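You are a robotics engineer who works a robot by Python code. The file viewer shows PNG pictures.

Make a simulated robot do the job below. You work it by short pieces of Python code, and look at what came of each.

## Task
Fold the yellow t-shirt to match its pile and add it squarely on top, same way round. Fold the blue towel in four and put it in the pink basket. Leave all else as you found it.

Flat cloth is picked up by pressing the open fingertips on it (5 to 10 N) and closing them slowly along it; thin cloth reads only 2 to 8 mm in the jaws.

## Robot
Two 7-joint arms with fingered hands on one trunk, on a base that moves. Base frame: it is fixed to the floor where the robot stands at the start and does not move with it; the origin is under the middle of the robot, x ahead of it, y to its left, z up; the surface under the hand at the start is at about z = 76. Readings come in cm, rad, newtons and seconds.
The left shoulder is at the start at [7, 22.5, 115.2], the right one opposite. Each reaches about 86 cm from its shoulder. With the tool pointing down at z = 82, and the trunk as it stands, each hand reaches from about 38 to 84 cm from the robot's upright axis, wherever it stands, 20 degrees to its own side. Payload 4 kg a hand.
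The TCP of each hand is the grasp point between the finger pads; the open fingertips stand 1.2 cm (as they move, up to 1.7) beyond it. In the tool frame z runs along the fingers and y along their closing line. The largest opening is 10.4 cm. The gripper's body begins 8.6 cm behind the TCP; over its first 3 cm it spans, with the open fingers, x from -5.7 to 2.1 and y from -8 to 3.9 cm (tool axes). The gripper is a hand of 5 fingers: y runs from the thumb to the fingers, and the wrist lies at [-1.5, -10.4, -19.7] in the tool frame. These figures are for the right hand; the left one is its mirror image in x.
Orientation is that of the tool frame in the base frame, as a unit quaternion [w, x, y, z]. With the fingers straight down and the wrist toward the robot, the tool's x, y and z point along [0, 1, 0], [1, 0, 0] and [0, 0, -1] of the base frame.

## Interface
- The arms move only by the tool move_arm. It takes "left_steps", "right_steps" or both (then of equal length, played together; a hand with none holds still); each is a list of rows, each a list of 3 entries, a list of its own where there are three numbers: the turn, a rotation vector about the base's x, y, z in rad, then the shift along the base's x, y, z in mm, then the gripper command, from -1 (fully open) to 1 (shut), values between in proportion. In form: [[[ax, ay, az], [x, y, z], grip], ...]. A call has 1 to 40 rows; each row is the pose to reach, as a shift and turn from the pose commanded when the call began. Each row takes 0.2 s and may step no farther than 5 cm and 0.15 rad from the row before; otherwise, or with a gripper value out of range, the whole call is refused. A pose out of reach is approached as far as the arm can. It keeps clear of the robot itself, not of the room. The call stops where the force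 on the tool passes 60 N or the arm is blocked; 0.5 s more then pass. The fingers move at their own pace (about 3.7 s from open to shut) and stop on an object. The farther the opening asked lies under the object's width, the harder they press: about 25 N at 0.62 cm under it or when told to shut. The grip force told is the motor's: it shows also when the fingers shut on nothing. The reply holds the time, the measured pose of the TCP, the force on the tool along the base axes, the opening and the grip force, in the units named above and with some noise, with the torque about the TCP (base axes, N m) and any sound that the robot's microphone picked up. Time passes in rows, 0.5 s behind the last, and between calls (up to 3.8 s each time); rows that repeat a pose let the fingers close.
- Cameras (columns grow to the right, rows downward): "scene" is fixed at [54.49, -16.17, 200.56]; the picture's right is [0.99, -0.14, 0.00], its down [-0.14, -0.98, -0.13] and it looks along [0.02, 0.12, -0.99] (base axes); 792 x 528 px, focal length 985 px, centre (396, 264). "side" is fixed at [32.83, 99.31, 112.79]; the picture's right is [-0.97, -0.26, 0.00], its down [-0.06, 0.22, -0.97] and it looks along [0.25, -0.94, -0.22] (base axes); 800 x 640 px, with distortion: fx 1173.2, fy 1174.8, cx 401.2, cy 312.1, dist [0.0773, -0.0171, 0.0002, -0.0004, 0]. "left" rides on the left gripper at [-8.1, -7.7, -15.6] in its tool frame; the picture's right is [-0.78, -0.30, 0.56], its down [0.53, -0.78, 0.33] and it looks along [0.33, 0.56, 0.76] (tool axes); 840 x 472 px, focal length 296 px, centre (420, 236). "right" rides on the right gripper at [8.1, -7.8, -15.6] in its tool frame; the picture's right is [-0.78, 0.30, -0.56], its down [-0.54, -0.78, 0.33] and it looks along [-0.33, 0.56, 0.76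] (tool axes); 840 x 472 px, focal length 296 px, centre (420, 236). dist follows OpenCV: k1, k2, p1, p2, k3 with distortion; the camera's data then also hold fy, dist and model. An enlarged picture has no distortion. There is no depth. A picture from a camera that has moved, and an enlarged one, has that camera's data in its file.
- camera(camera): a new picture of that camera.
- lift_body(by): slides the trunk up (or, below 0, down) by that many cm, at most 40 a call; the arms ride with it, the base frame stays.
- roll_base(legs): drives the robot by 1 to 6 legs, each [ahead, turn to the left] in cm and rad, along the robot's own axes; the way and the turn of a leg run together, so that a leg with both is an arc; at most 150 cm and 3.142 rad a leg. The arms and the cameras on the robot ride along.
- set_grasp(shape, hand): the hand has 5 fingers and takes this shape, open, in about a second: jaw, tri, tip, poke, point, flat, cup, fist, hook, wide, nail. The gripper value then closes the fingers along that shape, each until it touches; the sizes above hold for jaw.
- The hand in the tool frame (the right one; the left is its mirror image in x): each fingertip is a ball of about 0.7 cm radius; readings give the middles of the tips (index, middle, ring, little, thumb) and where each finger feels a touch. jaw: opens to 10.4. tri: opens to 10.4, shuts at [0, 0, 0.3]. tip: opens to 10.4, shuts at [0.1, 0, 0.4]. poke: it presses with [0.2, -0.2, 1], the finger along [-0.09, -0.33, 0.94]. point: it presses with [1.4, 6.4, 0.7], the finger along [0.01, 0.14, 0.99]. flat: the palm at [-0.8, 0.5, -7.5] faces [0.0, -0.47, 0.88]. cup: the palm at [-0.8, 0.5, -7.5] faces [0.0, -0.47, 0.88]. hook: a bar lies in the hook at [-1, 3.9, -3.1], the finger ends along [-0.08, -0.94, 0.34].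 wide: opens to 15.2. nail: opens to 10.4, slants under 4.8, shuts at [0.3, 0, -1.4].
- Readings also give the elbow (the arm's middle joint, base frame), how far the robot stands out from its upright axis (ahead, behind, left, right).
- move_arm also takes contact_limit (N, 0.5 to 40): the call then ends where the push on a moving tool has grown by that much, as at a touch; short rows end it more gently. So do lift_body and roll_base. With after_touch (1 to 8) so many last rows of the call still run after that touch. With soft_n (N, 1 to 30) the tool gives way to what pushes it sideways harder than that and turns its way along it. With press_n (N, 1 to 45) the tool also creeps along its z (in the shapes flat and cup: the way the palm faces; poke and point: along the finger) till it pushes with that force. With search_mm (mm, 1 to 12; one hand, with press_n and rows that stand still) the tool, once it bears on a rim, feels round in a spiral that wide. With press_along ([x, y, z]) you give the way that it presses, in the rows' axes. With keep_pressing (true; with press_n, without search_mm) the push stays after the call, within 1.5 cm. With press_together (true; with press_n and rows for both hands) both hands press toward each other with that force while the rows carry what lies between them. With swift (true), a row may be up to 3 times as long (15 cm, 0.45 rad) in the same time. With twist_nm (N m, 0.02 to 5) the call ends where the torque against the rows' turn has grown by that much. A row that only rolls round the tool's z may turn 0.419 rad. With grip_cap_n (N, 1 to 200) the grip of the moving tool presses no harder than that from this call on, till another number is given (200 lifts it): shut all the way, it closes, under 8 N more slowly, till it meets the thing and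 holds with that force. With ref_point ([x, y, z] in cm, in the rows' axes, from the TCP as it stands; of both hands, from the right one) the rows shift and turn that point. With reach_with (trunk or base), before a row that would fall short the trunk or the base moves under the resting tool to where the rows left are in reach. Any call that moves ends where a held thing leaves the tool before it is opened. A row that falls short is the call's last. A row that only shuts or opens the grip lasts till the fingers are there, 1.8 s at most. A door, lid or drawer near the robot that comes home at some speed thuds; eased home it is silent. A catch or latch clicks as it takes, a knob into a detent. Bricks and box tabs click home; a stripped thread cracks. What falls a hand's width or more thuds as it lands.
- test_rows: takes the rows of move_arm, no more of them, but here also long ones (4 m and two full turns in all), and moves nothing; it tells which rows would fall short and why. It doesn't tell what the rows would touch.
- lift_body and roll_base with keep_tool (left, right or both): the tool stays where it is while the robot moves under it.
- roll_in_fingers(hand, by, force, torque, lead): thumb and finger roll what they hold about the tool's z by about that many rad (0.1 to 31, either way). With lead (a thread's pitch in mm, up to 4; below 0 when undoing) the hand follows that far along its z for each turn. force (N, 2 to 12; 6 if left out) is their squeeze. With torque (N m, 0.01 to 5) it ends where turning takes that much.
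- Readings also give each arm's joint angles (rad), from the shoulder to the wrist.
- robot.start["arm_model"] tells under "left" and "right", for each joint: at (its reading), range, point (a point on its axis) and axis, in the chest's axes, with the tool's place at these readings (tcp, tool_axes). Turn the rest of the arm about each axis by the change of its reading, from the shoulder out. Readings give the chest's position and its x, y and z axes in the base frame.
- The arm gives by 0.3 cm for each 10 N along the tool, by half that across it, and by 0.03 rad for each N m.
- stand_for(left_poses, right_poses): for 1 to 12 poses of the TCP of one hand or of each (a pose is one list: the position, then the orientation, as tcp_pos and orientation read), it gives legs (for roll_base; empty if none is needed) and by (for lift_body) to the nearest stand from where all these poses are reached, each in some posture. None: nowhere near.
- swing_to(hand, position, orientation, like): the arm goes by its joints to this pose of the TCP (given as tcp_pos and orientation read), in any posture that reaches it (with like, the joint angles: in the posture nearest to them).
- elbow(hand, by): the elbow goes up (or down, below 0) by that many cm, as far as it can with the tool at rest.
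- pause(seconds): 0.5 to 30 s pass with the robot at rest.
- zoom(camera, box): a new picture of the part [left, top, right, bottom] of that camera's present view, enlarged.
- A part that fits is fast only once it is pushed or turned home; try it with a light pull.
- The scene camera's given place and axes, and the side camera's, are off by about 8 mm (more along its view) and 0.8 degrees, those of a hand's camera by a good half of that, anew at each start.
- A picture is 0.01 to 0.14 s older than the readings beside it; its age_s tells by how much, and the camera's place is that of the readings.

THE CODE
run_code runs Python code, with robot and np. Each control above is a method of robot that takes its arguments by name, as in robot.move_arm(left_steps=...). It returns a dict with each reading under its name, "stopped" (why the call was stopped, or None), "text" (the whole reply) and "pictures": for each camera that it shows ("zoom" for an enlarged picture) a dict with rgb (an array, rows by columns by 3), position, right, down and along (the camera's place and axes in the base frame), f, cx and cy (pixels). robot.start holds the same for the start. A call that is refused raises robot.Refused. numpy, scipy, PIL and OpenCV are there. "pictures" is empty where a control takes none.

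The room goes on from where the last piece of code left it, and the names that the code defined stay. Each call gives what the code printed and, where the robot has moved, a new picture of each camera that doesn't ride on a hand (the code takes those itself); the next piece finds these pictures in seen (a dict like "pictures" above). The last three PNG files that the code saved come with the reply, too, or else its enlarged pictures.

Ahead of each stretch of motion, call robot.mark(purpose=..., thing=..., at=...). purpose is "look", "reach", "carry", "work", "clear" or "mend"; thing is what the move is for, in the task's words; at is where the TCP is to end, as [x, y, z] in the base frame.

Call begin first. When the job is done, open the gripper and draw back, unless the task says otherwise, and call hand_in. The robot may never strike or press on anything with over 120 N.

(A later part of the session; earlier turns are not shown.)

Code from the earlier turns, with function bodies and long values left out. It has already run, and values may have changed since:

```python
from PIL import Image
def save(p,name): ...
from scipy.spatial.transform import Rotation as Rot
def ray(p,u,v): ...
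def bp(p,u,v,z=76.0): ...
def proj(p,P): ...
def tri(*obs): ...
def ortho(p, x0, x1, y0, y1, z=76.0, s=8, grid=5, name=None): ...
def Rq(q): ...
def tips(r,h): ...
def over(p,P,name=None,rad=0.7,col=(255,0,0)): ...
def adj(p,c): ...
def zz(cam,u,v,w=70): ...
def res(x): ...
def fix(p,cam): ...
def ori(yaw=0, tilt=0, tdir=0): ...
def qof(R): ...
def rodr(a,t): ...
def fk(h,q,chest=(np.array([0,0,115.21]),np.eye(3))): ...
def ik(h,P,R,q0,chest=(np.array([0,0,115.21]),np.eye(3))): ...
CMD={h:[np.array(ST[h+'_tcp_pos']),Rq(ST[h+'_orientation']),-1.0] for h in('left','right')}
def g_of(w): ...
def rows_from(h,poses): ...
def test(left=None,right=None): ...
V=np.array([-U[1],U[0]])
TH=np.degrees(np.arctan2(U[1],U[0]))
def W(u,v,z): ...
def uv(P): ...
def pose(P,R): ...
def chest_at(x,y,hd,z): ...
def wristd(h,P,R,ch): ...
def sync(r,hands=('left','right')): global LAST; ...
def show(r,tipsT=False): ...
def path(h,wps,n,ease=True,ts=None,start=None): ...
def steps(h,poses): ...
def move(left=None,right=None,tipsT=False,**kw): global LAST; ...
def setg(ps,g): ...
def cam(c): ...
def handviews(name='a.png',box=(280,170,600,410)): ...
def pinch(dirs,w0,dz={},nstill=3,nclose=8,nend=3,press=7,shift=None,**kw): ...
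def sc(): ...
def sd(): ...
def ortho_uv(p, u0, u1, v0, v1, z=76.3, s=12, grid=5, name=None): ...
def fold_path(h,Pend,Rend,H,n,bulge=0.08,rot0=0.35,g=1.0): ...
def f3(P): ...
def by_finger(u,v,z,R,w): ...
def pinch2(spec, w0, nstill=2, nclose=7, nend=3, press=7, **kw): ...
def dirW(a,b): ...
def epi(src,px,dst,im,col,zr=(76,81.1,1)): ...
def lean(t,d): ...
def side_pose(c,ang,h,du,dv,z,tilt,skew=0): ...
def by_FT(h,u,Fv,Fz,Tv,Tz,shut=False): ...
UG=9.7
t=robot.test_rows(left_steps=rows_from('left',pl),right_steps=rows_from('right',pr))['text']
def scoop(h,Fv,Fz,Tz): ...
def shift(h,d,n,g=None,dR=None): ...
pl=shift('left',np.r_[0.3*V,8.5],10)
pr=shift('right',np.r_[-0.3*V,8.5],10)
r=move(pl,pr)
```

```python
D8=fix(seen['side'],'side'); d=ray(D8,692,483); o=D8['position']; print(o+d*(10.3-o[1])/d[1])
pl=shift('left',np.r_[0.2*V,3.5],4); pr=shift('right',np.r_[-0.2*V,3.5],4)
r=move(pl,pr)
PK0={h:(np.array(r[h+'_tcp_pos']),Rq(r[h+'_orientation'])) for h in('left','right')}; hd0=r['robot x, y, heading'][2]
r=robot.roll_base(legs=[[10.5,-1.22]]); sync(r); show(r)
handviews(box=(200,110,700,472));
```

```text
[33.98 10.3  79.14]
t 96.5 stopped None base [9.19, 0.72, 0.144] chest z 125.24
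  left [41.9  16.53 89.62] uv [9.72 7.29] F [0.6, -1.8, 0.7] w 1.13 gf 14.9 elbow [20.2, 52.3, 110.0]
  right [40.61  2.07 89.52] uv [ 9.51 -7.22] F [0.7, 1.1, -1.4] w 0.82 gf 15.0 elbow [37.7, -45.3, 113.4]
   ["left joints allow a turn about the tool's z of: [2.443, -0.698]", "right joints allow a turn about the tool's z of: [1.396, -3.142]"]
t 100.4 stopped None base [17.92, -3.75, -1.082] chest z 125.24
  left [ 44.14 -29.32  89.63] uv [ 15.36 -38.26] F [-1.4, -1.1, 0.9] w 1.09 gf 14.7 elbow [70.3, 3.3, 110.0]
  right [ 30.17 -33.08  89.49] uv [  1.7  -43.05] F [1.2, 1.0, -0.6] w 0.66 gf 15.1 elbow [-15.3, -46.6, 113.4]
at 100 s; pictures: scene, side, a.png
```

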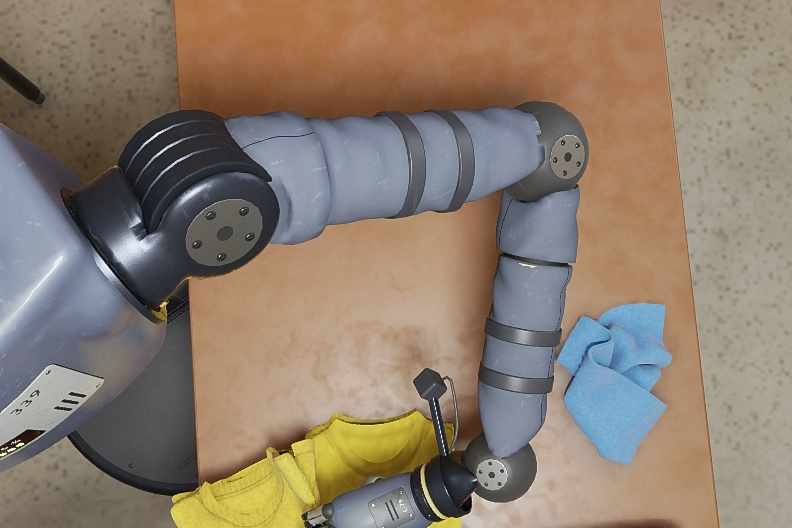

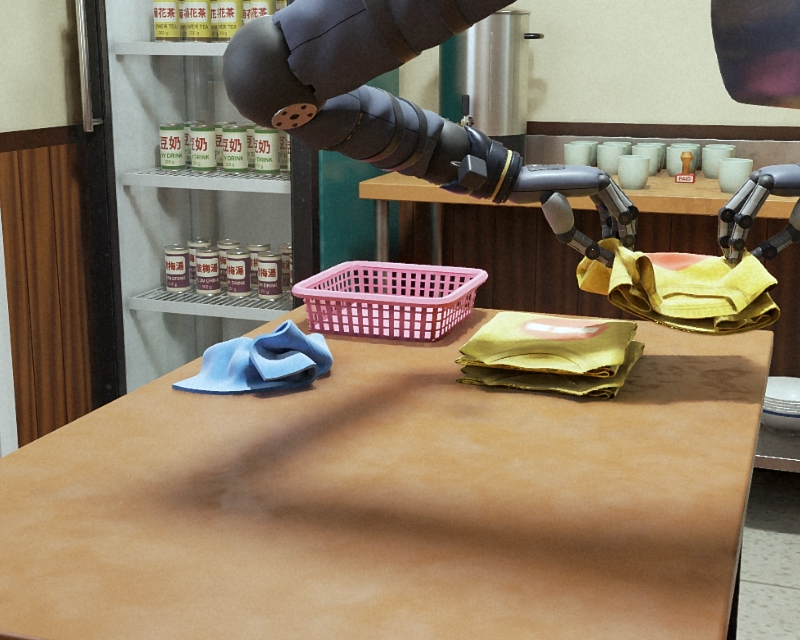

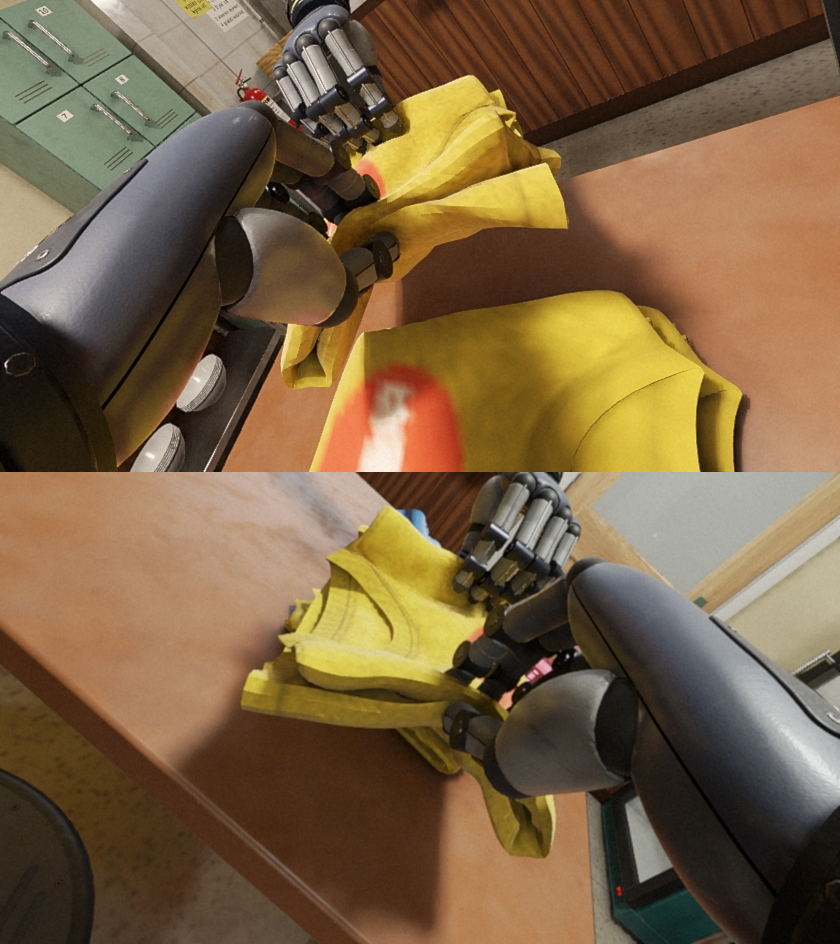

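```python
def both(mid,ang,sep,z,pitch=0,tilt=32,g=1.0,tiltR=None):
    # mid: xy of the grasp line's middle, ang: direction collar->fold; pitch>0 lowers the fold end
    a_=np.radians(ang); e2=np.array([-np.sin(a_),np.cos(a_),0]); Rp=Rot.from_rotvec(e2*np.radians(pitch)); out={}
    for h,s in(('left',1),('right',-1)):
        out[h]=(np.r_[mid,z]+s*e2*sep/2, Rp*ori(ang-s*90,tilt if (h=='left' or tiltR is None) else tiltR,ang+s*90), g)
    return out
for h in('left','right'): print(h,np.degrees(np.arccos(-CMD[h][1].as_matrix()[2,2])))
tL,tR=[np.degrees(np.arccos(-CMD[h][1].as_matrix()[2,2])) for h in('left','right')]
PA=-92.5
m1=both([44,-29.6],-84,14.4,89.6,5,tL,tiltR=tR); m2=both([50.5,-28.7],PA,14.4,87.5,10,tL,tiltR=tR); m3=both([50.45,-29.7],PA,14.0,81.3,0,tL,tiltR=tR)
pl=path('left',[m1['left'],m2['left']],10); pr=path('right',[m1['right'],m2['right']],10)
print(steps('left',pl),steps('right',pr))
t=robot.test_rows(left_steps=rows_from('left',pl+[m3['left']]),right_steps=rows_from('right',pr+[m3['right']]))['text']; print(t)
if t.startswith('every'):
    r=move(pl,pr)
    handviews(box=(200,110,700,472)); save(robot.zoom(camera='side',box=[420,210,700,420])['pictures']['zoom'],'c.png')
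```

```text
left 31.320941252059033
right 28.78368593482184
(1.72, 0.047) (1.77, 0.048)
every row is in reach
left fingertips at the last pose, as now bent (base frame): [[56.1, -29.4, 81.7], [56.3, -30.9, 81.6], [56.6, -32.8, 81.7], [57.1, -34.2, 82.9], [57.8, -29.6, 81.1]]
right fingertips at the last pose, as now bent (base frame): [[44.8, -28.7, 81.4], [44.6, -30.6, 81.5], [43.9, -32.2, 81.5], [43.3, -33.7, 82.7], [43.1, -29.3, 81.0]]
t 103.1 stopped None base [17.92, -3.75, -1.082] chest z 125.27
  left [ 57.7  -28.94  87.48] uv [ 28.85 -36.88] F [-1.0, 0.3, 0.1] w 1.09 gf 14.9 elbow [69.7, -5.1, 109.5]
  right [ 43.32 -28.32  87.51] uv [ 14.46 -37.33] F [1.3, 0.4, -0.2] w 0.7 gf 15.3 elbow [-6.0, -36.2, 97.1]
   ["left joints allow a turn about the tool's z of: [1.396, -4.538]", "right joints allow a turn about the tool's z of: [1.222, -2.443]"]
at 104 s; pictures: scene, side, a.png, c.png
```

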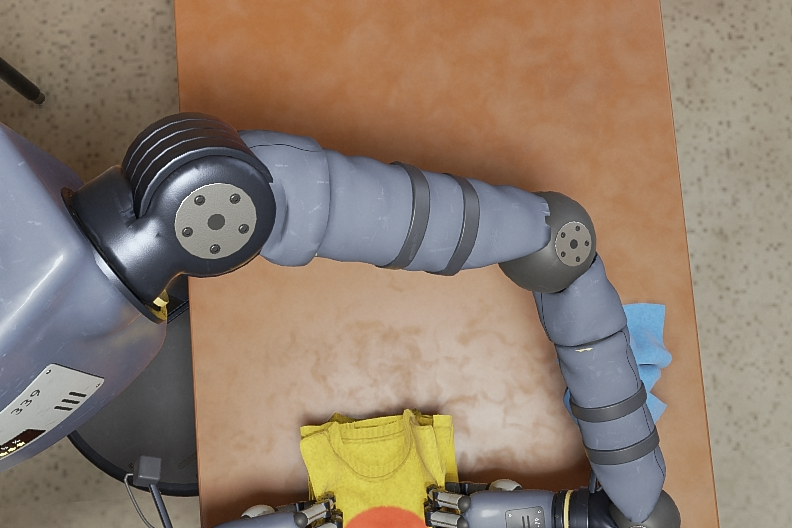

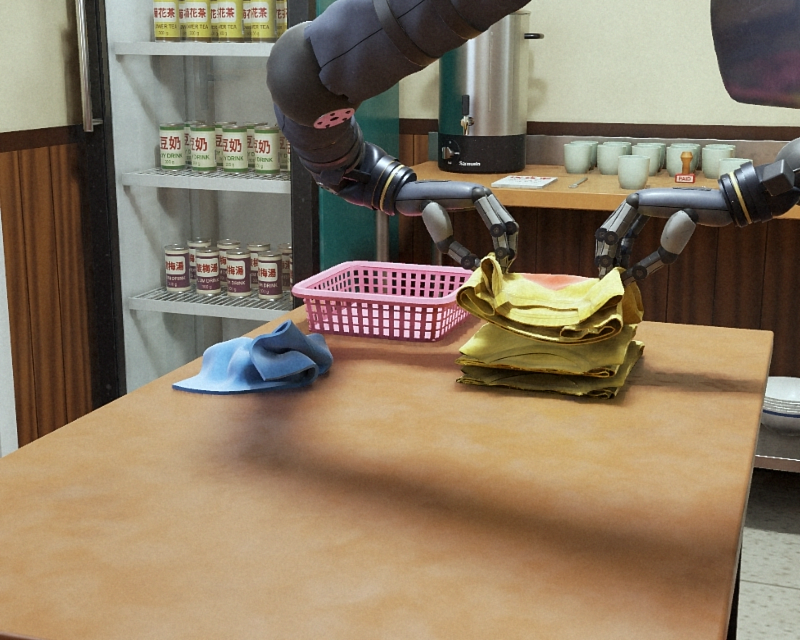

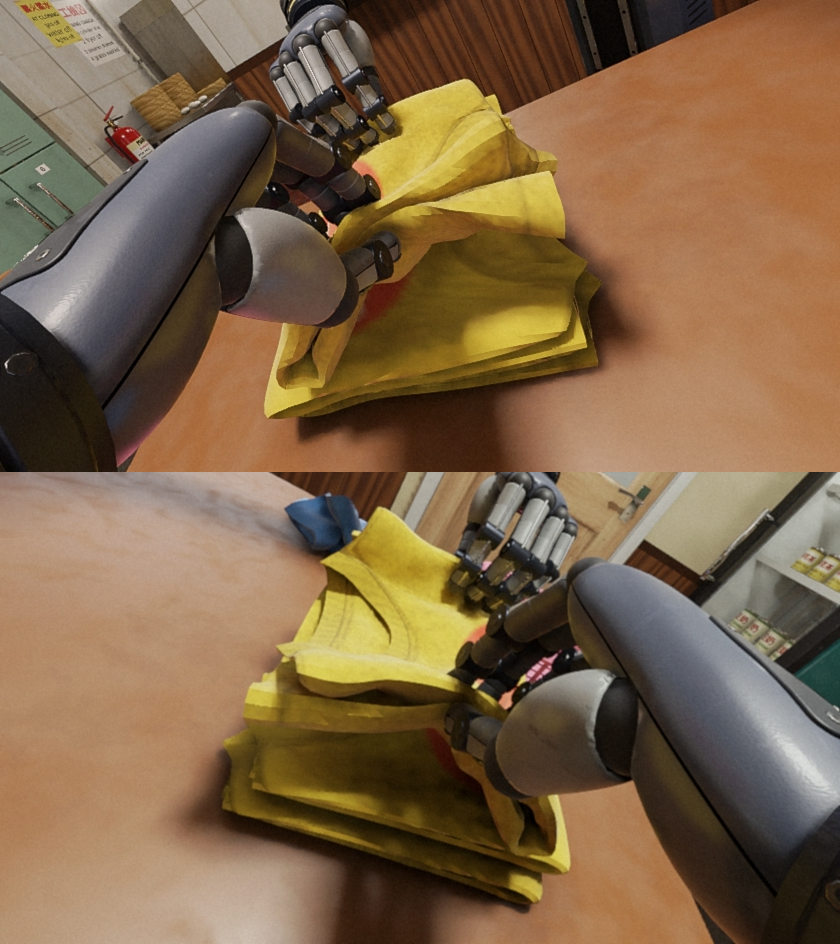

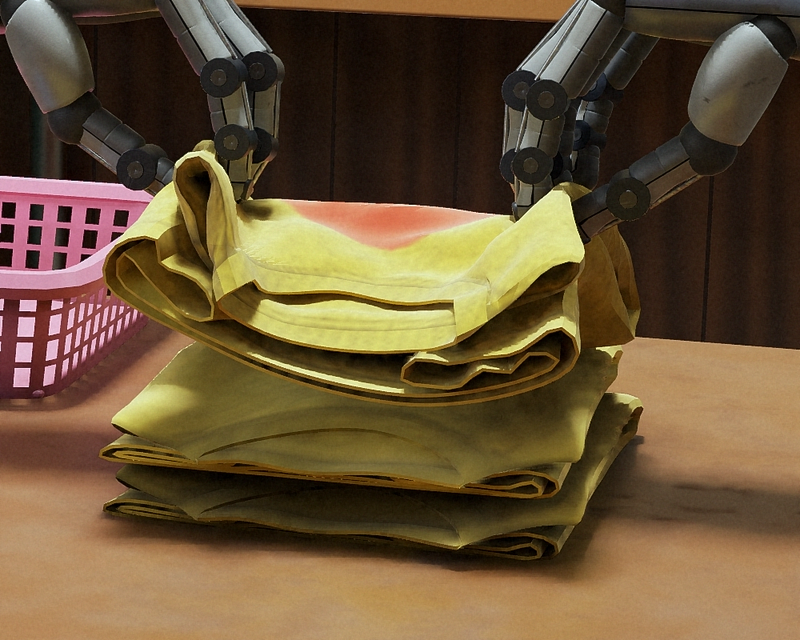

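```python
m25=both([50.6,-29.1],PA,14.4,84.0,7,tL,tiltR=tR); m3=both([50.6,-29.6],PA,14.3,81.4,0,tL,tiltR=tR)
pl=path('left',[m25['left'],m3['left']],10); pr=path('right',[m25['right'],m3['right']],10)
r=move(pl,pr)
handviews(box=(200,110,700,472)); save(robot.zoom(camera='side',box=[420,230,700,420])['pictures']['zoom'],'c.png')
zp2=fix(robot.zoom(camera='scene',box=[280,390,490,528])['pictures']['zoom'],'scene'); ortho(zp2,36,66,-36,-15,z=80.5,s=25,grid=2,name='b.png');
```

```text
t 106.1 stopped None base [17.92, -3.75, -1.082] chest z 125.28
  left [ 57.78 -29.9   81.64] uv [ 29.   -37.83] F [0.3, -0.5, 6.0] w 1.09 gf 15.1 elbow [67.8, -6.1, 106.9]
  right [ 43.48 -29.17  81.77] uv [ 14.69 -38.16] F [0.0, 0.0, 6.5] w 0.74 gf 15.1 elbow [-6.1, -33.3, 95.7]
   ["left joints allow a turn about the tool's z of: [1.047, -1.571]", "right joints allow a turn about the tool's z of: [0.873, -2.443]"]
at 107 s; pictures: scene, side, a.png, c.png, b.png
```

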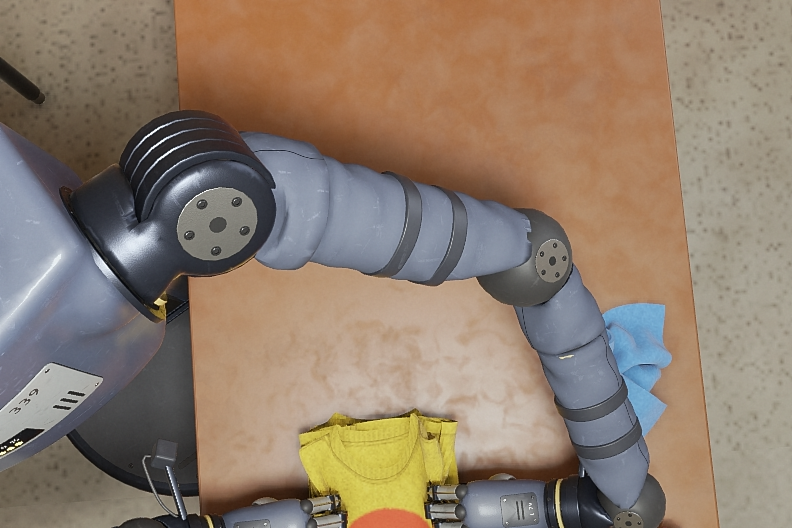

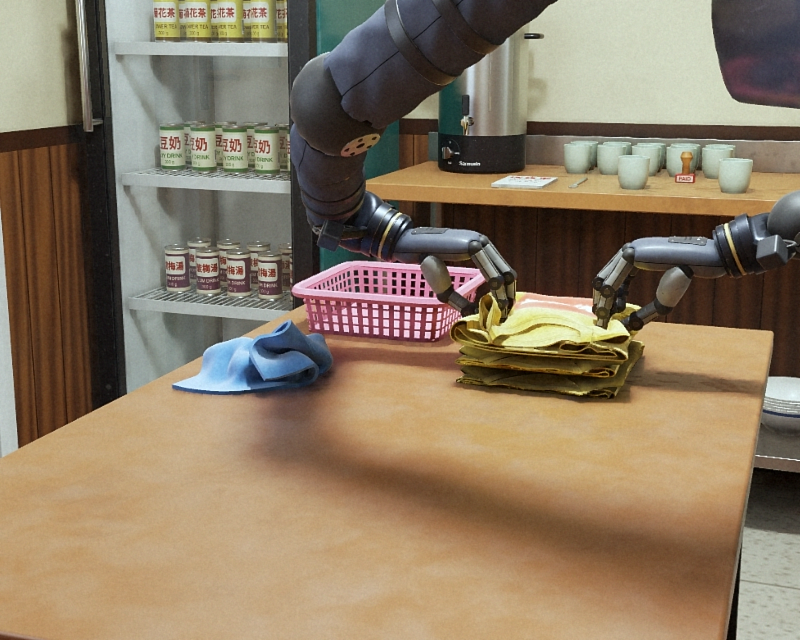

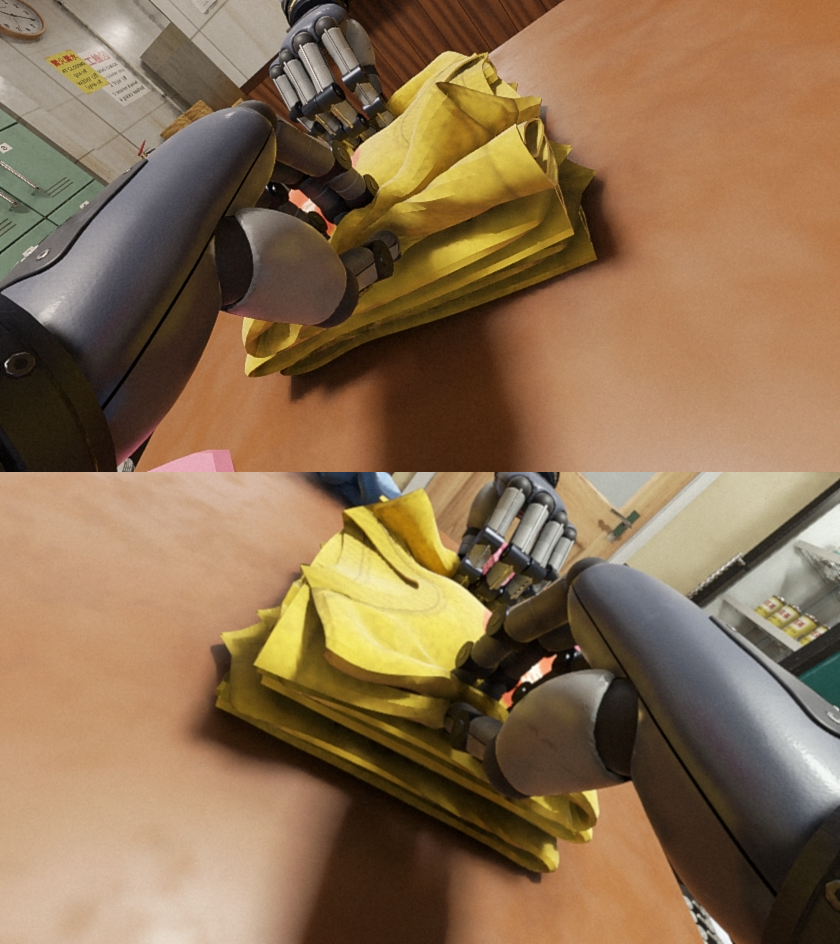

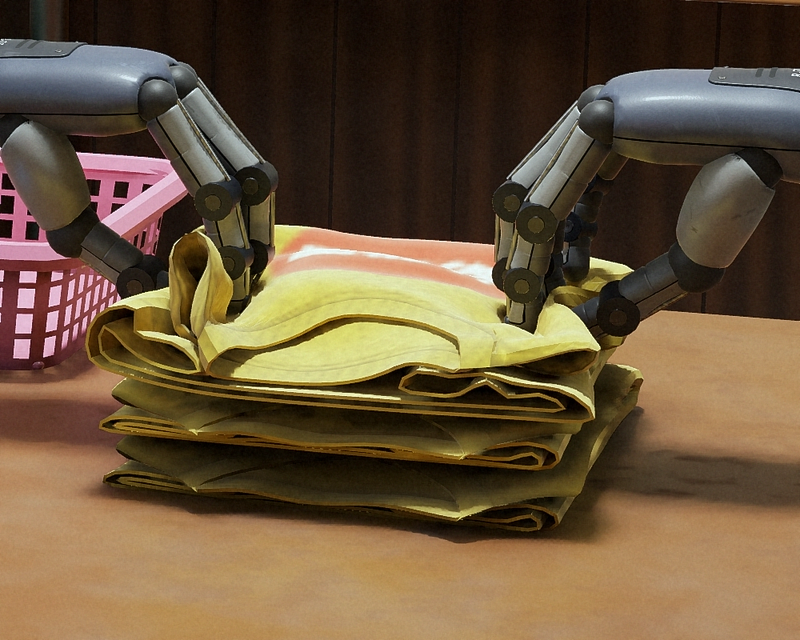

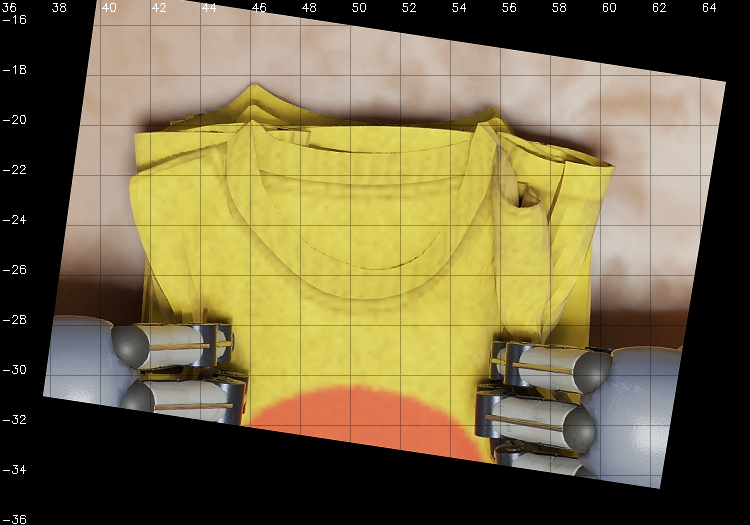

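```python
robot.mark(purpose='clear',thing='yellow t-shirt',at=[42.0,-29.2,87.0])
def FT2(mid,ang,h,Fv,Fz,Tv,Tz):
    s=1 if h=='left' else -1; a_=np.radians(ang); e2=np.array([-np.sin(a_),np.cos(a_),0])
    d=np.hypot(Tv-Fv,Fz-Tz); t=np.degrees(np.arctan2(Fz-Tz,Tv-Fv)); R=ori(ang-s*90,t,ang+s*90)
    return (np.r_[mid,(Fz+Tz)/2]+s*e2*(Fv+Tv)/2-R.apply([0,0,0.35]),R,g_of(d-1.42))
mid=np.array([50.6,-29.6])
seq=[(5.9,82.15,8.2,81.0),(5.9,82.2,8.75,81.0),(5.9,82.25,9.3,81.0),(5.9,82.3,9.85,81.0),(5.9,82.35,10.4,81.05),(5.9,82.4,10.9,81.1),(6.0,82.7,11.3,81.4),(6.1,83.5,11.5,82.2),(6.2,84.8,11.7,83.5),(6.3,86.3,11.8,85),(6.4,87.6,11.9,86.3)]
pl=[FT2(mid,PA,'left',*s_) for s_ in seq]; pr=[FT2(mid,PA,'right',*s_) for s_ in seq]
print(steps('left',pl),steps('right',pr))
r=move(pl,pr)
handviews(box=(200,110,700,472)); save(robot.zoom(camera='side',box=[420,230,700,420])['pictures']['zoom'],'c.png')
zp2=fix(robot.zoom(camera='scene',box=[280,390,490,528])['pictures']['zoom'],'scene'); ortho(zp2,36,66,-36,-15,z=81.5,s=25,grid=2,name='b.png');
```

```text
(1.5, 0.083) (1.5, 0.065)
t 109.8 stopped None base [17.92, -3.75, -1.082] chest z 125.17
  left [ 59.79 -30.01  87.27] uv [ 31.01 -37.79] F [-0.1, -0.5, 2.3] w 4.13 gf 0.1 elbow [71.3, -2.3, 111.9]
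  right [ 41.43 -29.17  87.32] uv [ 12.64 -38.32] F [0.3, -0.1, 0.4] w 4.13 gf 0.1 elbow [-2.6, -38.5, 97.6]
   ["left joints allow a turn about the tool's z of: [1.571, -1.396]", "right joints allow a turn about the tool's z of: [1.396, -4.189]"]
at 110 s; pictures: scene, side, a.png, c.png, b.png
```

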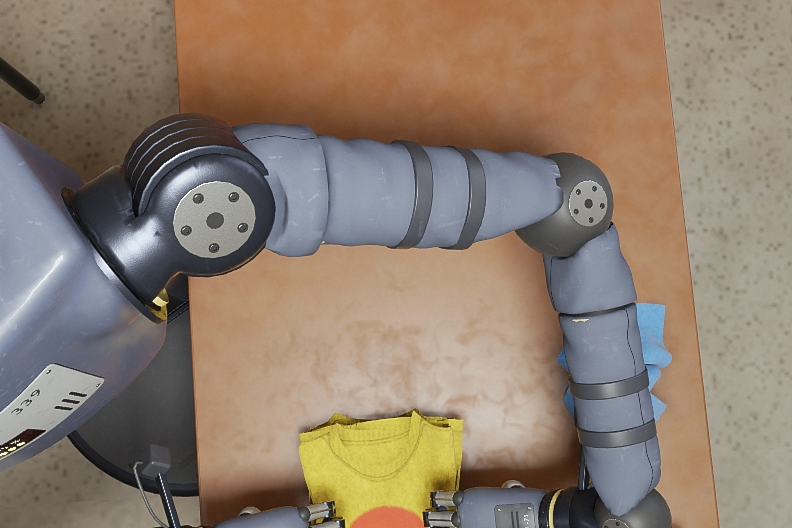

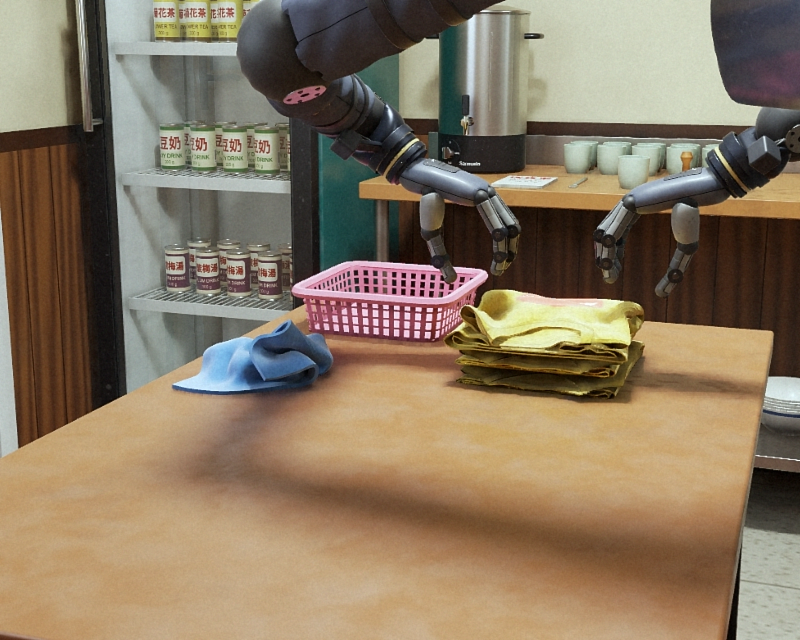

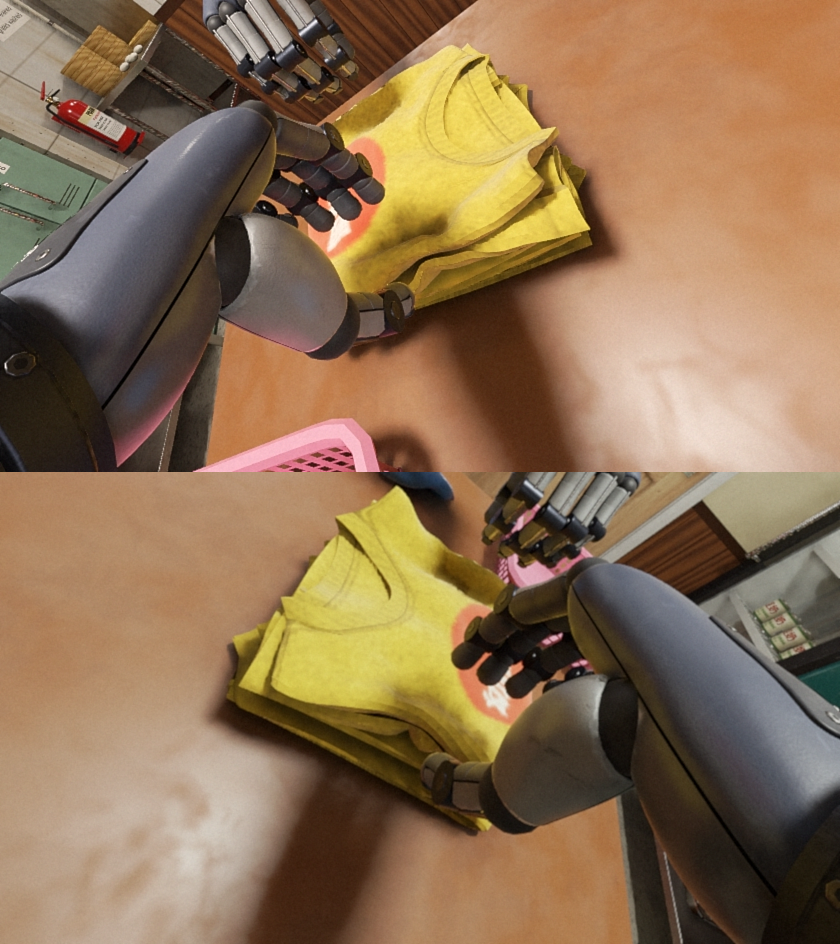

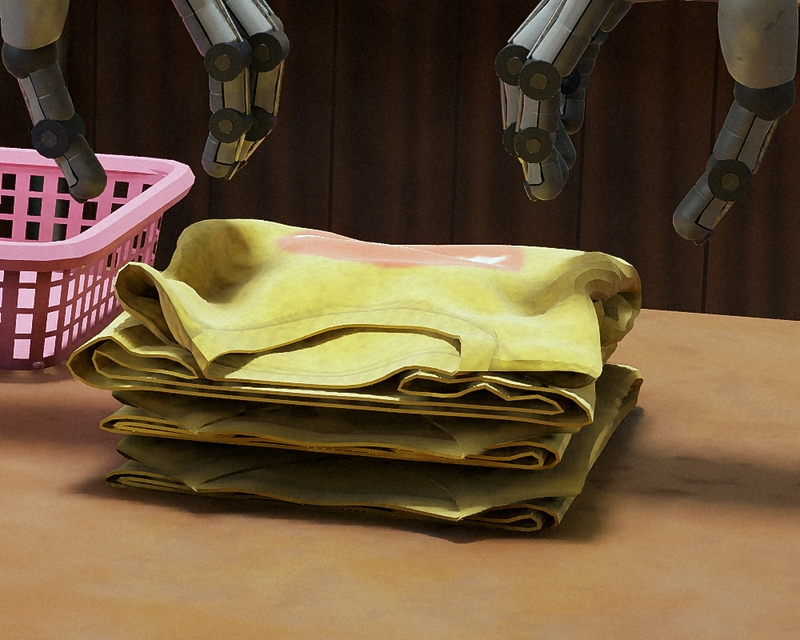

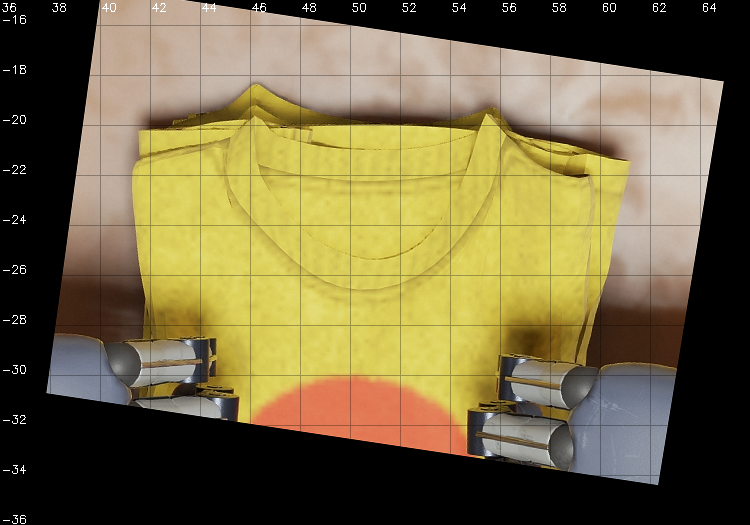

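```python
PL9=cam('left'); PR9=cam('right')
Image.fromarray(np.vstack([PL9['rgb'],PR9['rgb']]).astype(np.uint8)).save('a.png')
Image.fromarray(np.hstack([ortho(PL9,36,66,-47,-15,z=81.5,s=16,grid=2),ortho(PR9,36,66,-47,-15,z=81.5,s=16,grid=2)])).save('b.png')
zs_=fix(robot.zoom(camera='side',box=[420,230,700,420])['pictures']['zoom'],'side')
def aty(p,u,v,y): d=ray(p,u,v); o=p['position']; return o+d*(y-o[1])/d[1]
print('bumpL',aty(zs_,215,220,-31),'bumpR',aty(zs_,590,252,-31),'shoulderL',aty(zs_,130,263,-22),'print',aty(zs_,400,243,-39),'hem',aty(zs_,350,405,-20.3))
```

```text
bumpL [ 57.59 -31.    84.71] bumpR [ 42.68 -31.    84.26] shoulderL [ 59.13 -22.    84.81] print [ 51.17 -39.    82.44] hem [ 50.38 -20.3   80.31]
at 110 s; pictures: a.png, b.png
```

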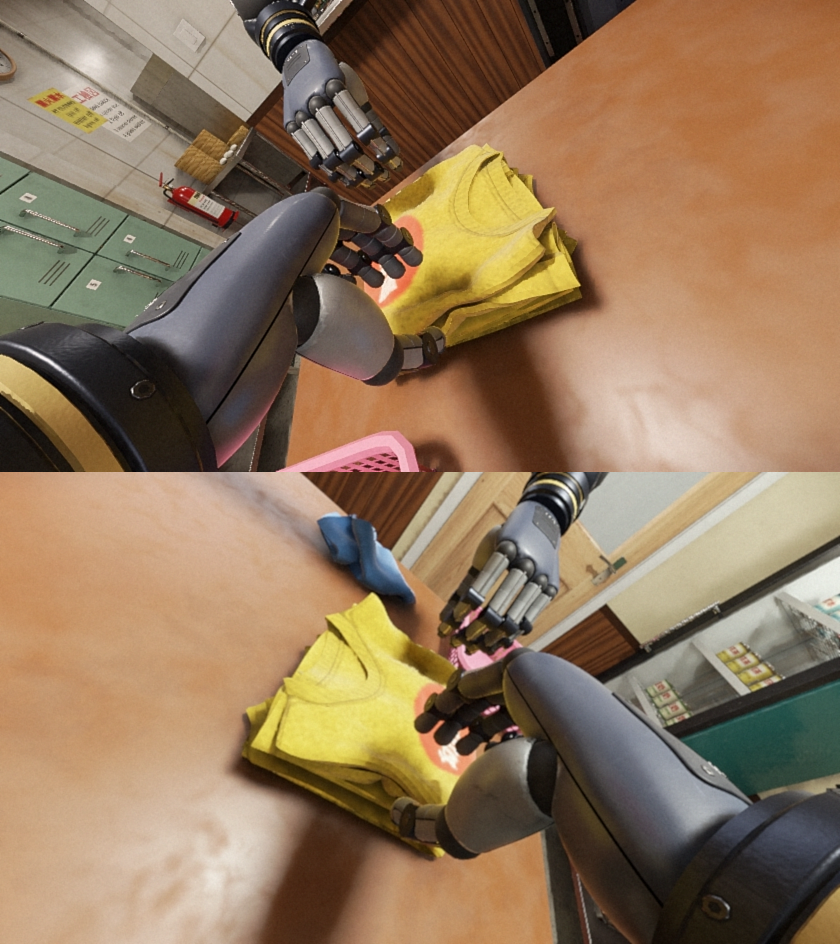

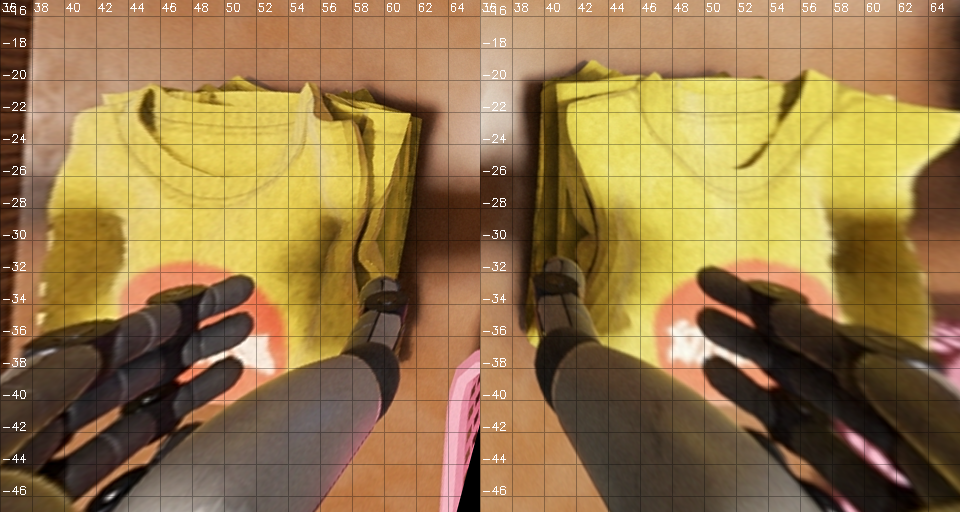

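```python
robot.mark(purpose='work',thing='yellow t-shirt',at=[41.0,-29.2,82.0])
seq=[(6.0,86.4),(5.9,85.2),(6.1,84.2),(6.5,83.4),(7.0,82.7),(7.5,82.25),(7.8,82.0),(7.85,81.95),(7.85,82.5),(7.85,83.8),(7.85,85.8),(7.9,88),(8,90)]
pl=[FT2(mid,PA,'left',v_,z_,v_+5.5,z_-1.0) for v_,z_ in seq]; pr=[FT2(mid,PA,'right',v_,z_,v_+5.5,z_-1.0) for v_,z_ in seq]
print(steps('left',pl),steps('right',pr))
r=move(pl,pr)
handviews(box=(250,110,700,440)); zs_=fix(robot.zoom(camera='side',box=[420,230,700,420])['pictures']['zoom'],'side'); save(zs_,'c.png')
zp2=fix(robot.zoom(camera='scene',box=[280,390,490,528])['pictures']['zoom'],'scene'); ortho(zp2,36,66,-36,-15,z=81.5,s=25,grid=2,name='b.png');
```

```text
(2.2, 0.052) (2.2, 0.052)
t 112.9 stopped None base [17.92, -3.75, -1.082] chest z 125.2
  left [ 61.39 -30.02  89.89] uv [ 32.61 -37.68] F [0.1, 0.2, -0.4] w 4.06 gf 0.0 elbow [72.0, -1.9, 113.6]
  right [ 39.77 -29.1   89.86] uv [ 10.98 -38.37] F [1.3, -0.1, -0.3] w 4.17 gf 0.1 elbow [-2.2, -39.7, 98.5]
   ["left joints allow a turn about the tool's z of: [1.745, -4.189]", "right joints allow a turn about the tool's z of: [1.396, -4.189]"]
at 113 s; pictures: scene, side, a.png, c.png, b.png
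```

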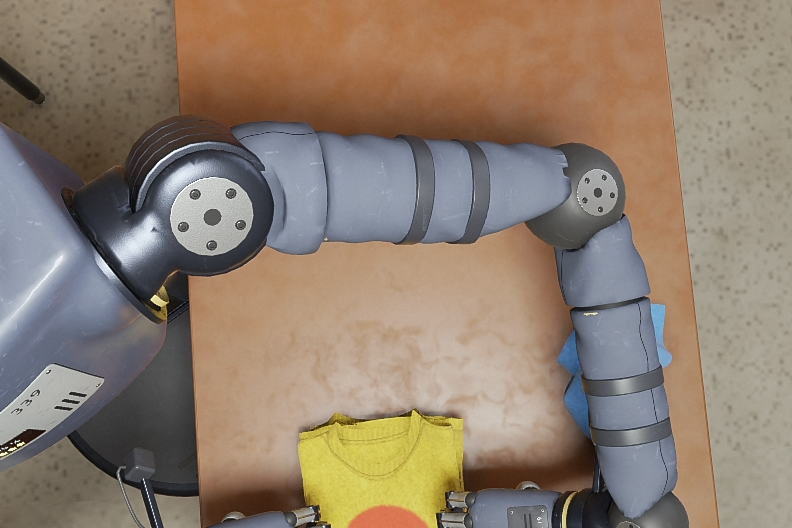

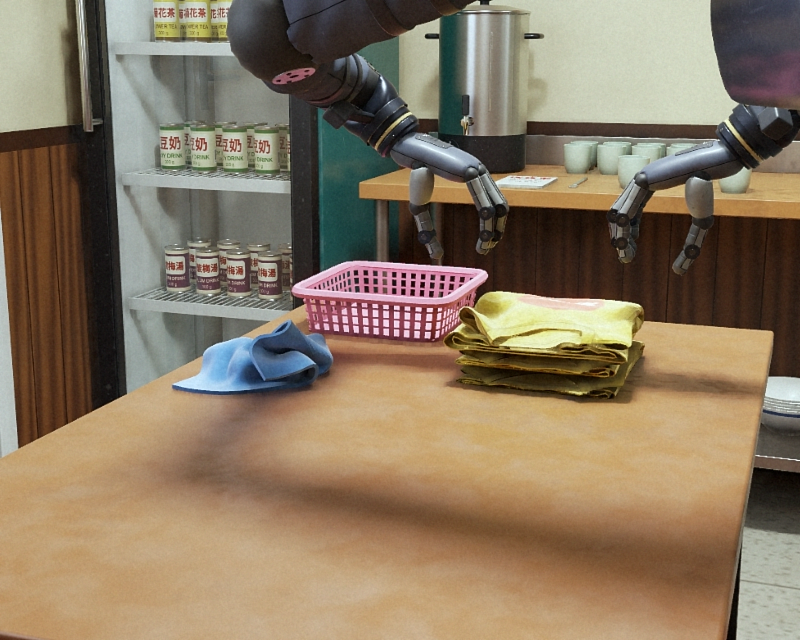

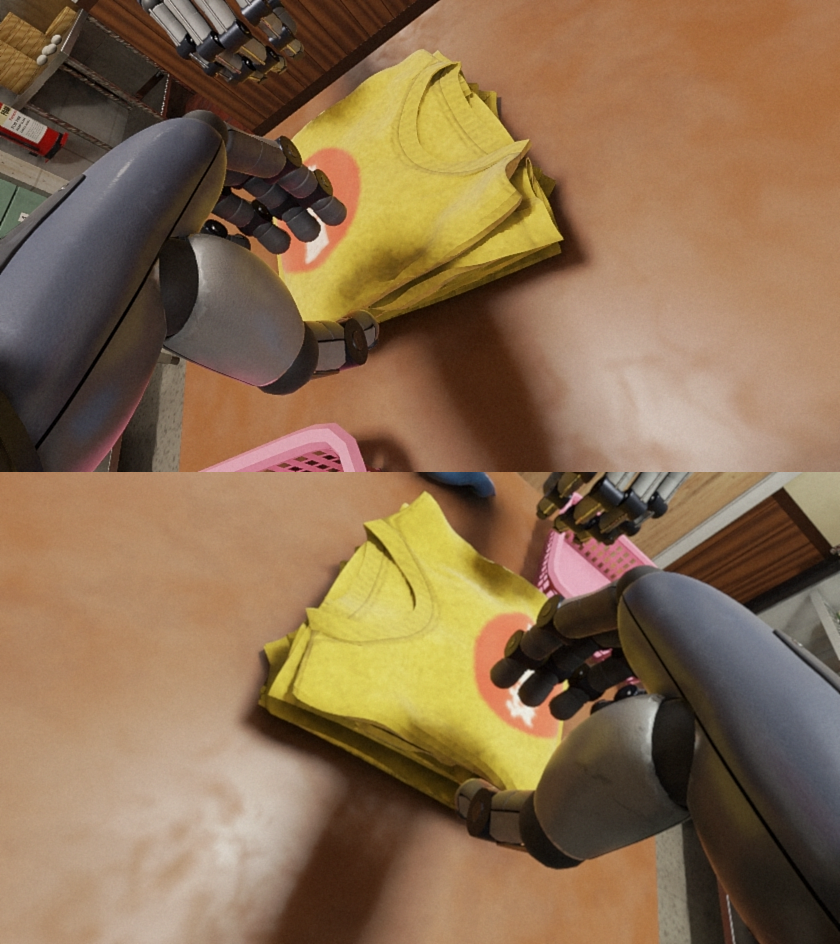

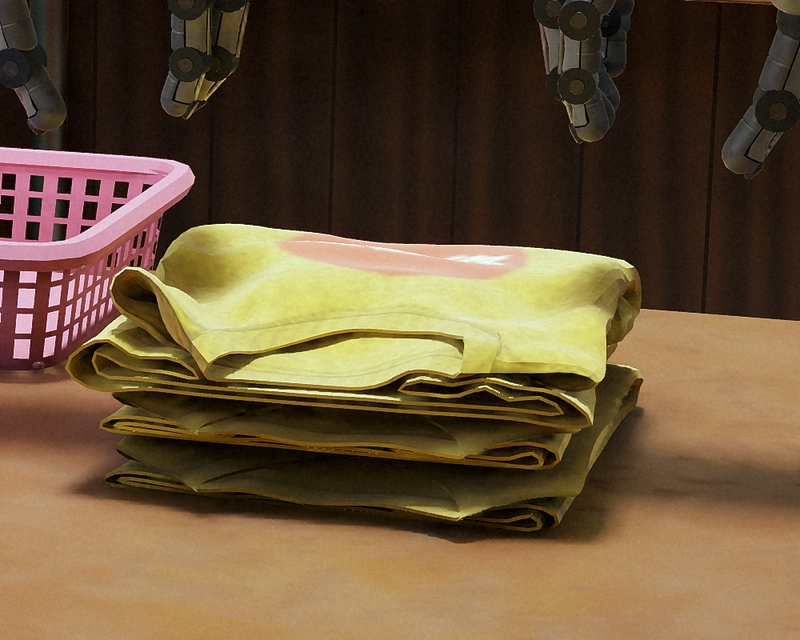

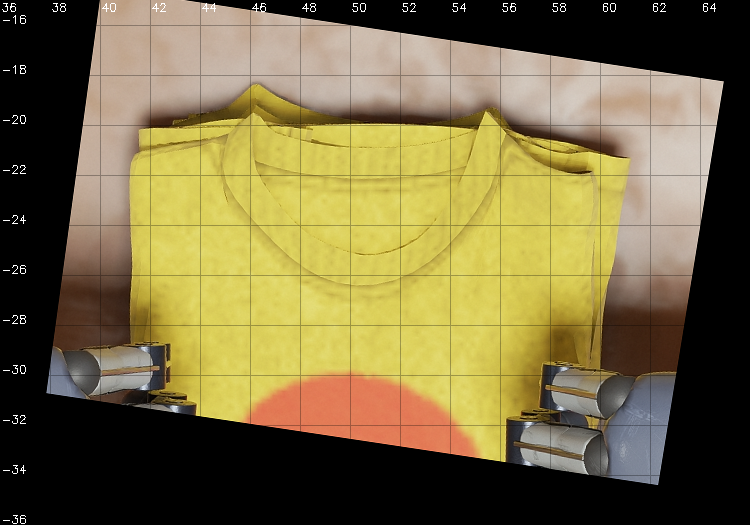

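```python
robot.mark(purpose='reach',thing='blue towel',at=[79.0,-10.0,86.0])
r=robot.roll_base(legs=[[5,0.9]]); sync(r); show(r)
Ta=fix(robot.zoom(camera='scene',box=[520,285,700,480])['pictures']['zoom'],'scene')
Tb=fix(robot.zoom(camera='side',box=[165,300,345,410])['pictures']['zoom'],'side')
PL10=cam('left'); PR10=cam('right')
save(Ta,'a.png'); save(Tb,'b.png'); Image.fromarray(np.vstack([PL10['rgb'],PR10['rgb']]).astype(np.uint8)).save('c.png')
```

```text
t 115.9 stopped None base [21.95, -6.66, -0.186] chest z 125.2
  left [69.52 10.69 89.81] uv [37.7   3.52] F [-0.1, 0.2, 0.2] w 4.06 gf 0.0 elbow [54.3, 36.5, 113.6]
  right [55.23 -5.63 89.79] uv [ 24.66 -13.82] F [1.1, 0.8, 0.5] w 4.17 gf 0.0 elbow [37.1, -45.0, 98.5]
at 116 s; pictures: scene, side, a.png, b.png, c.png
```

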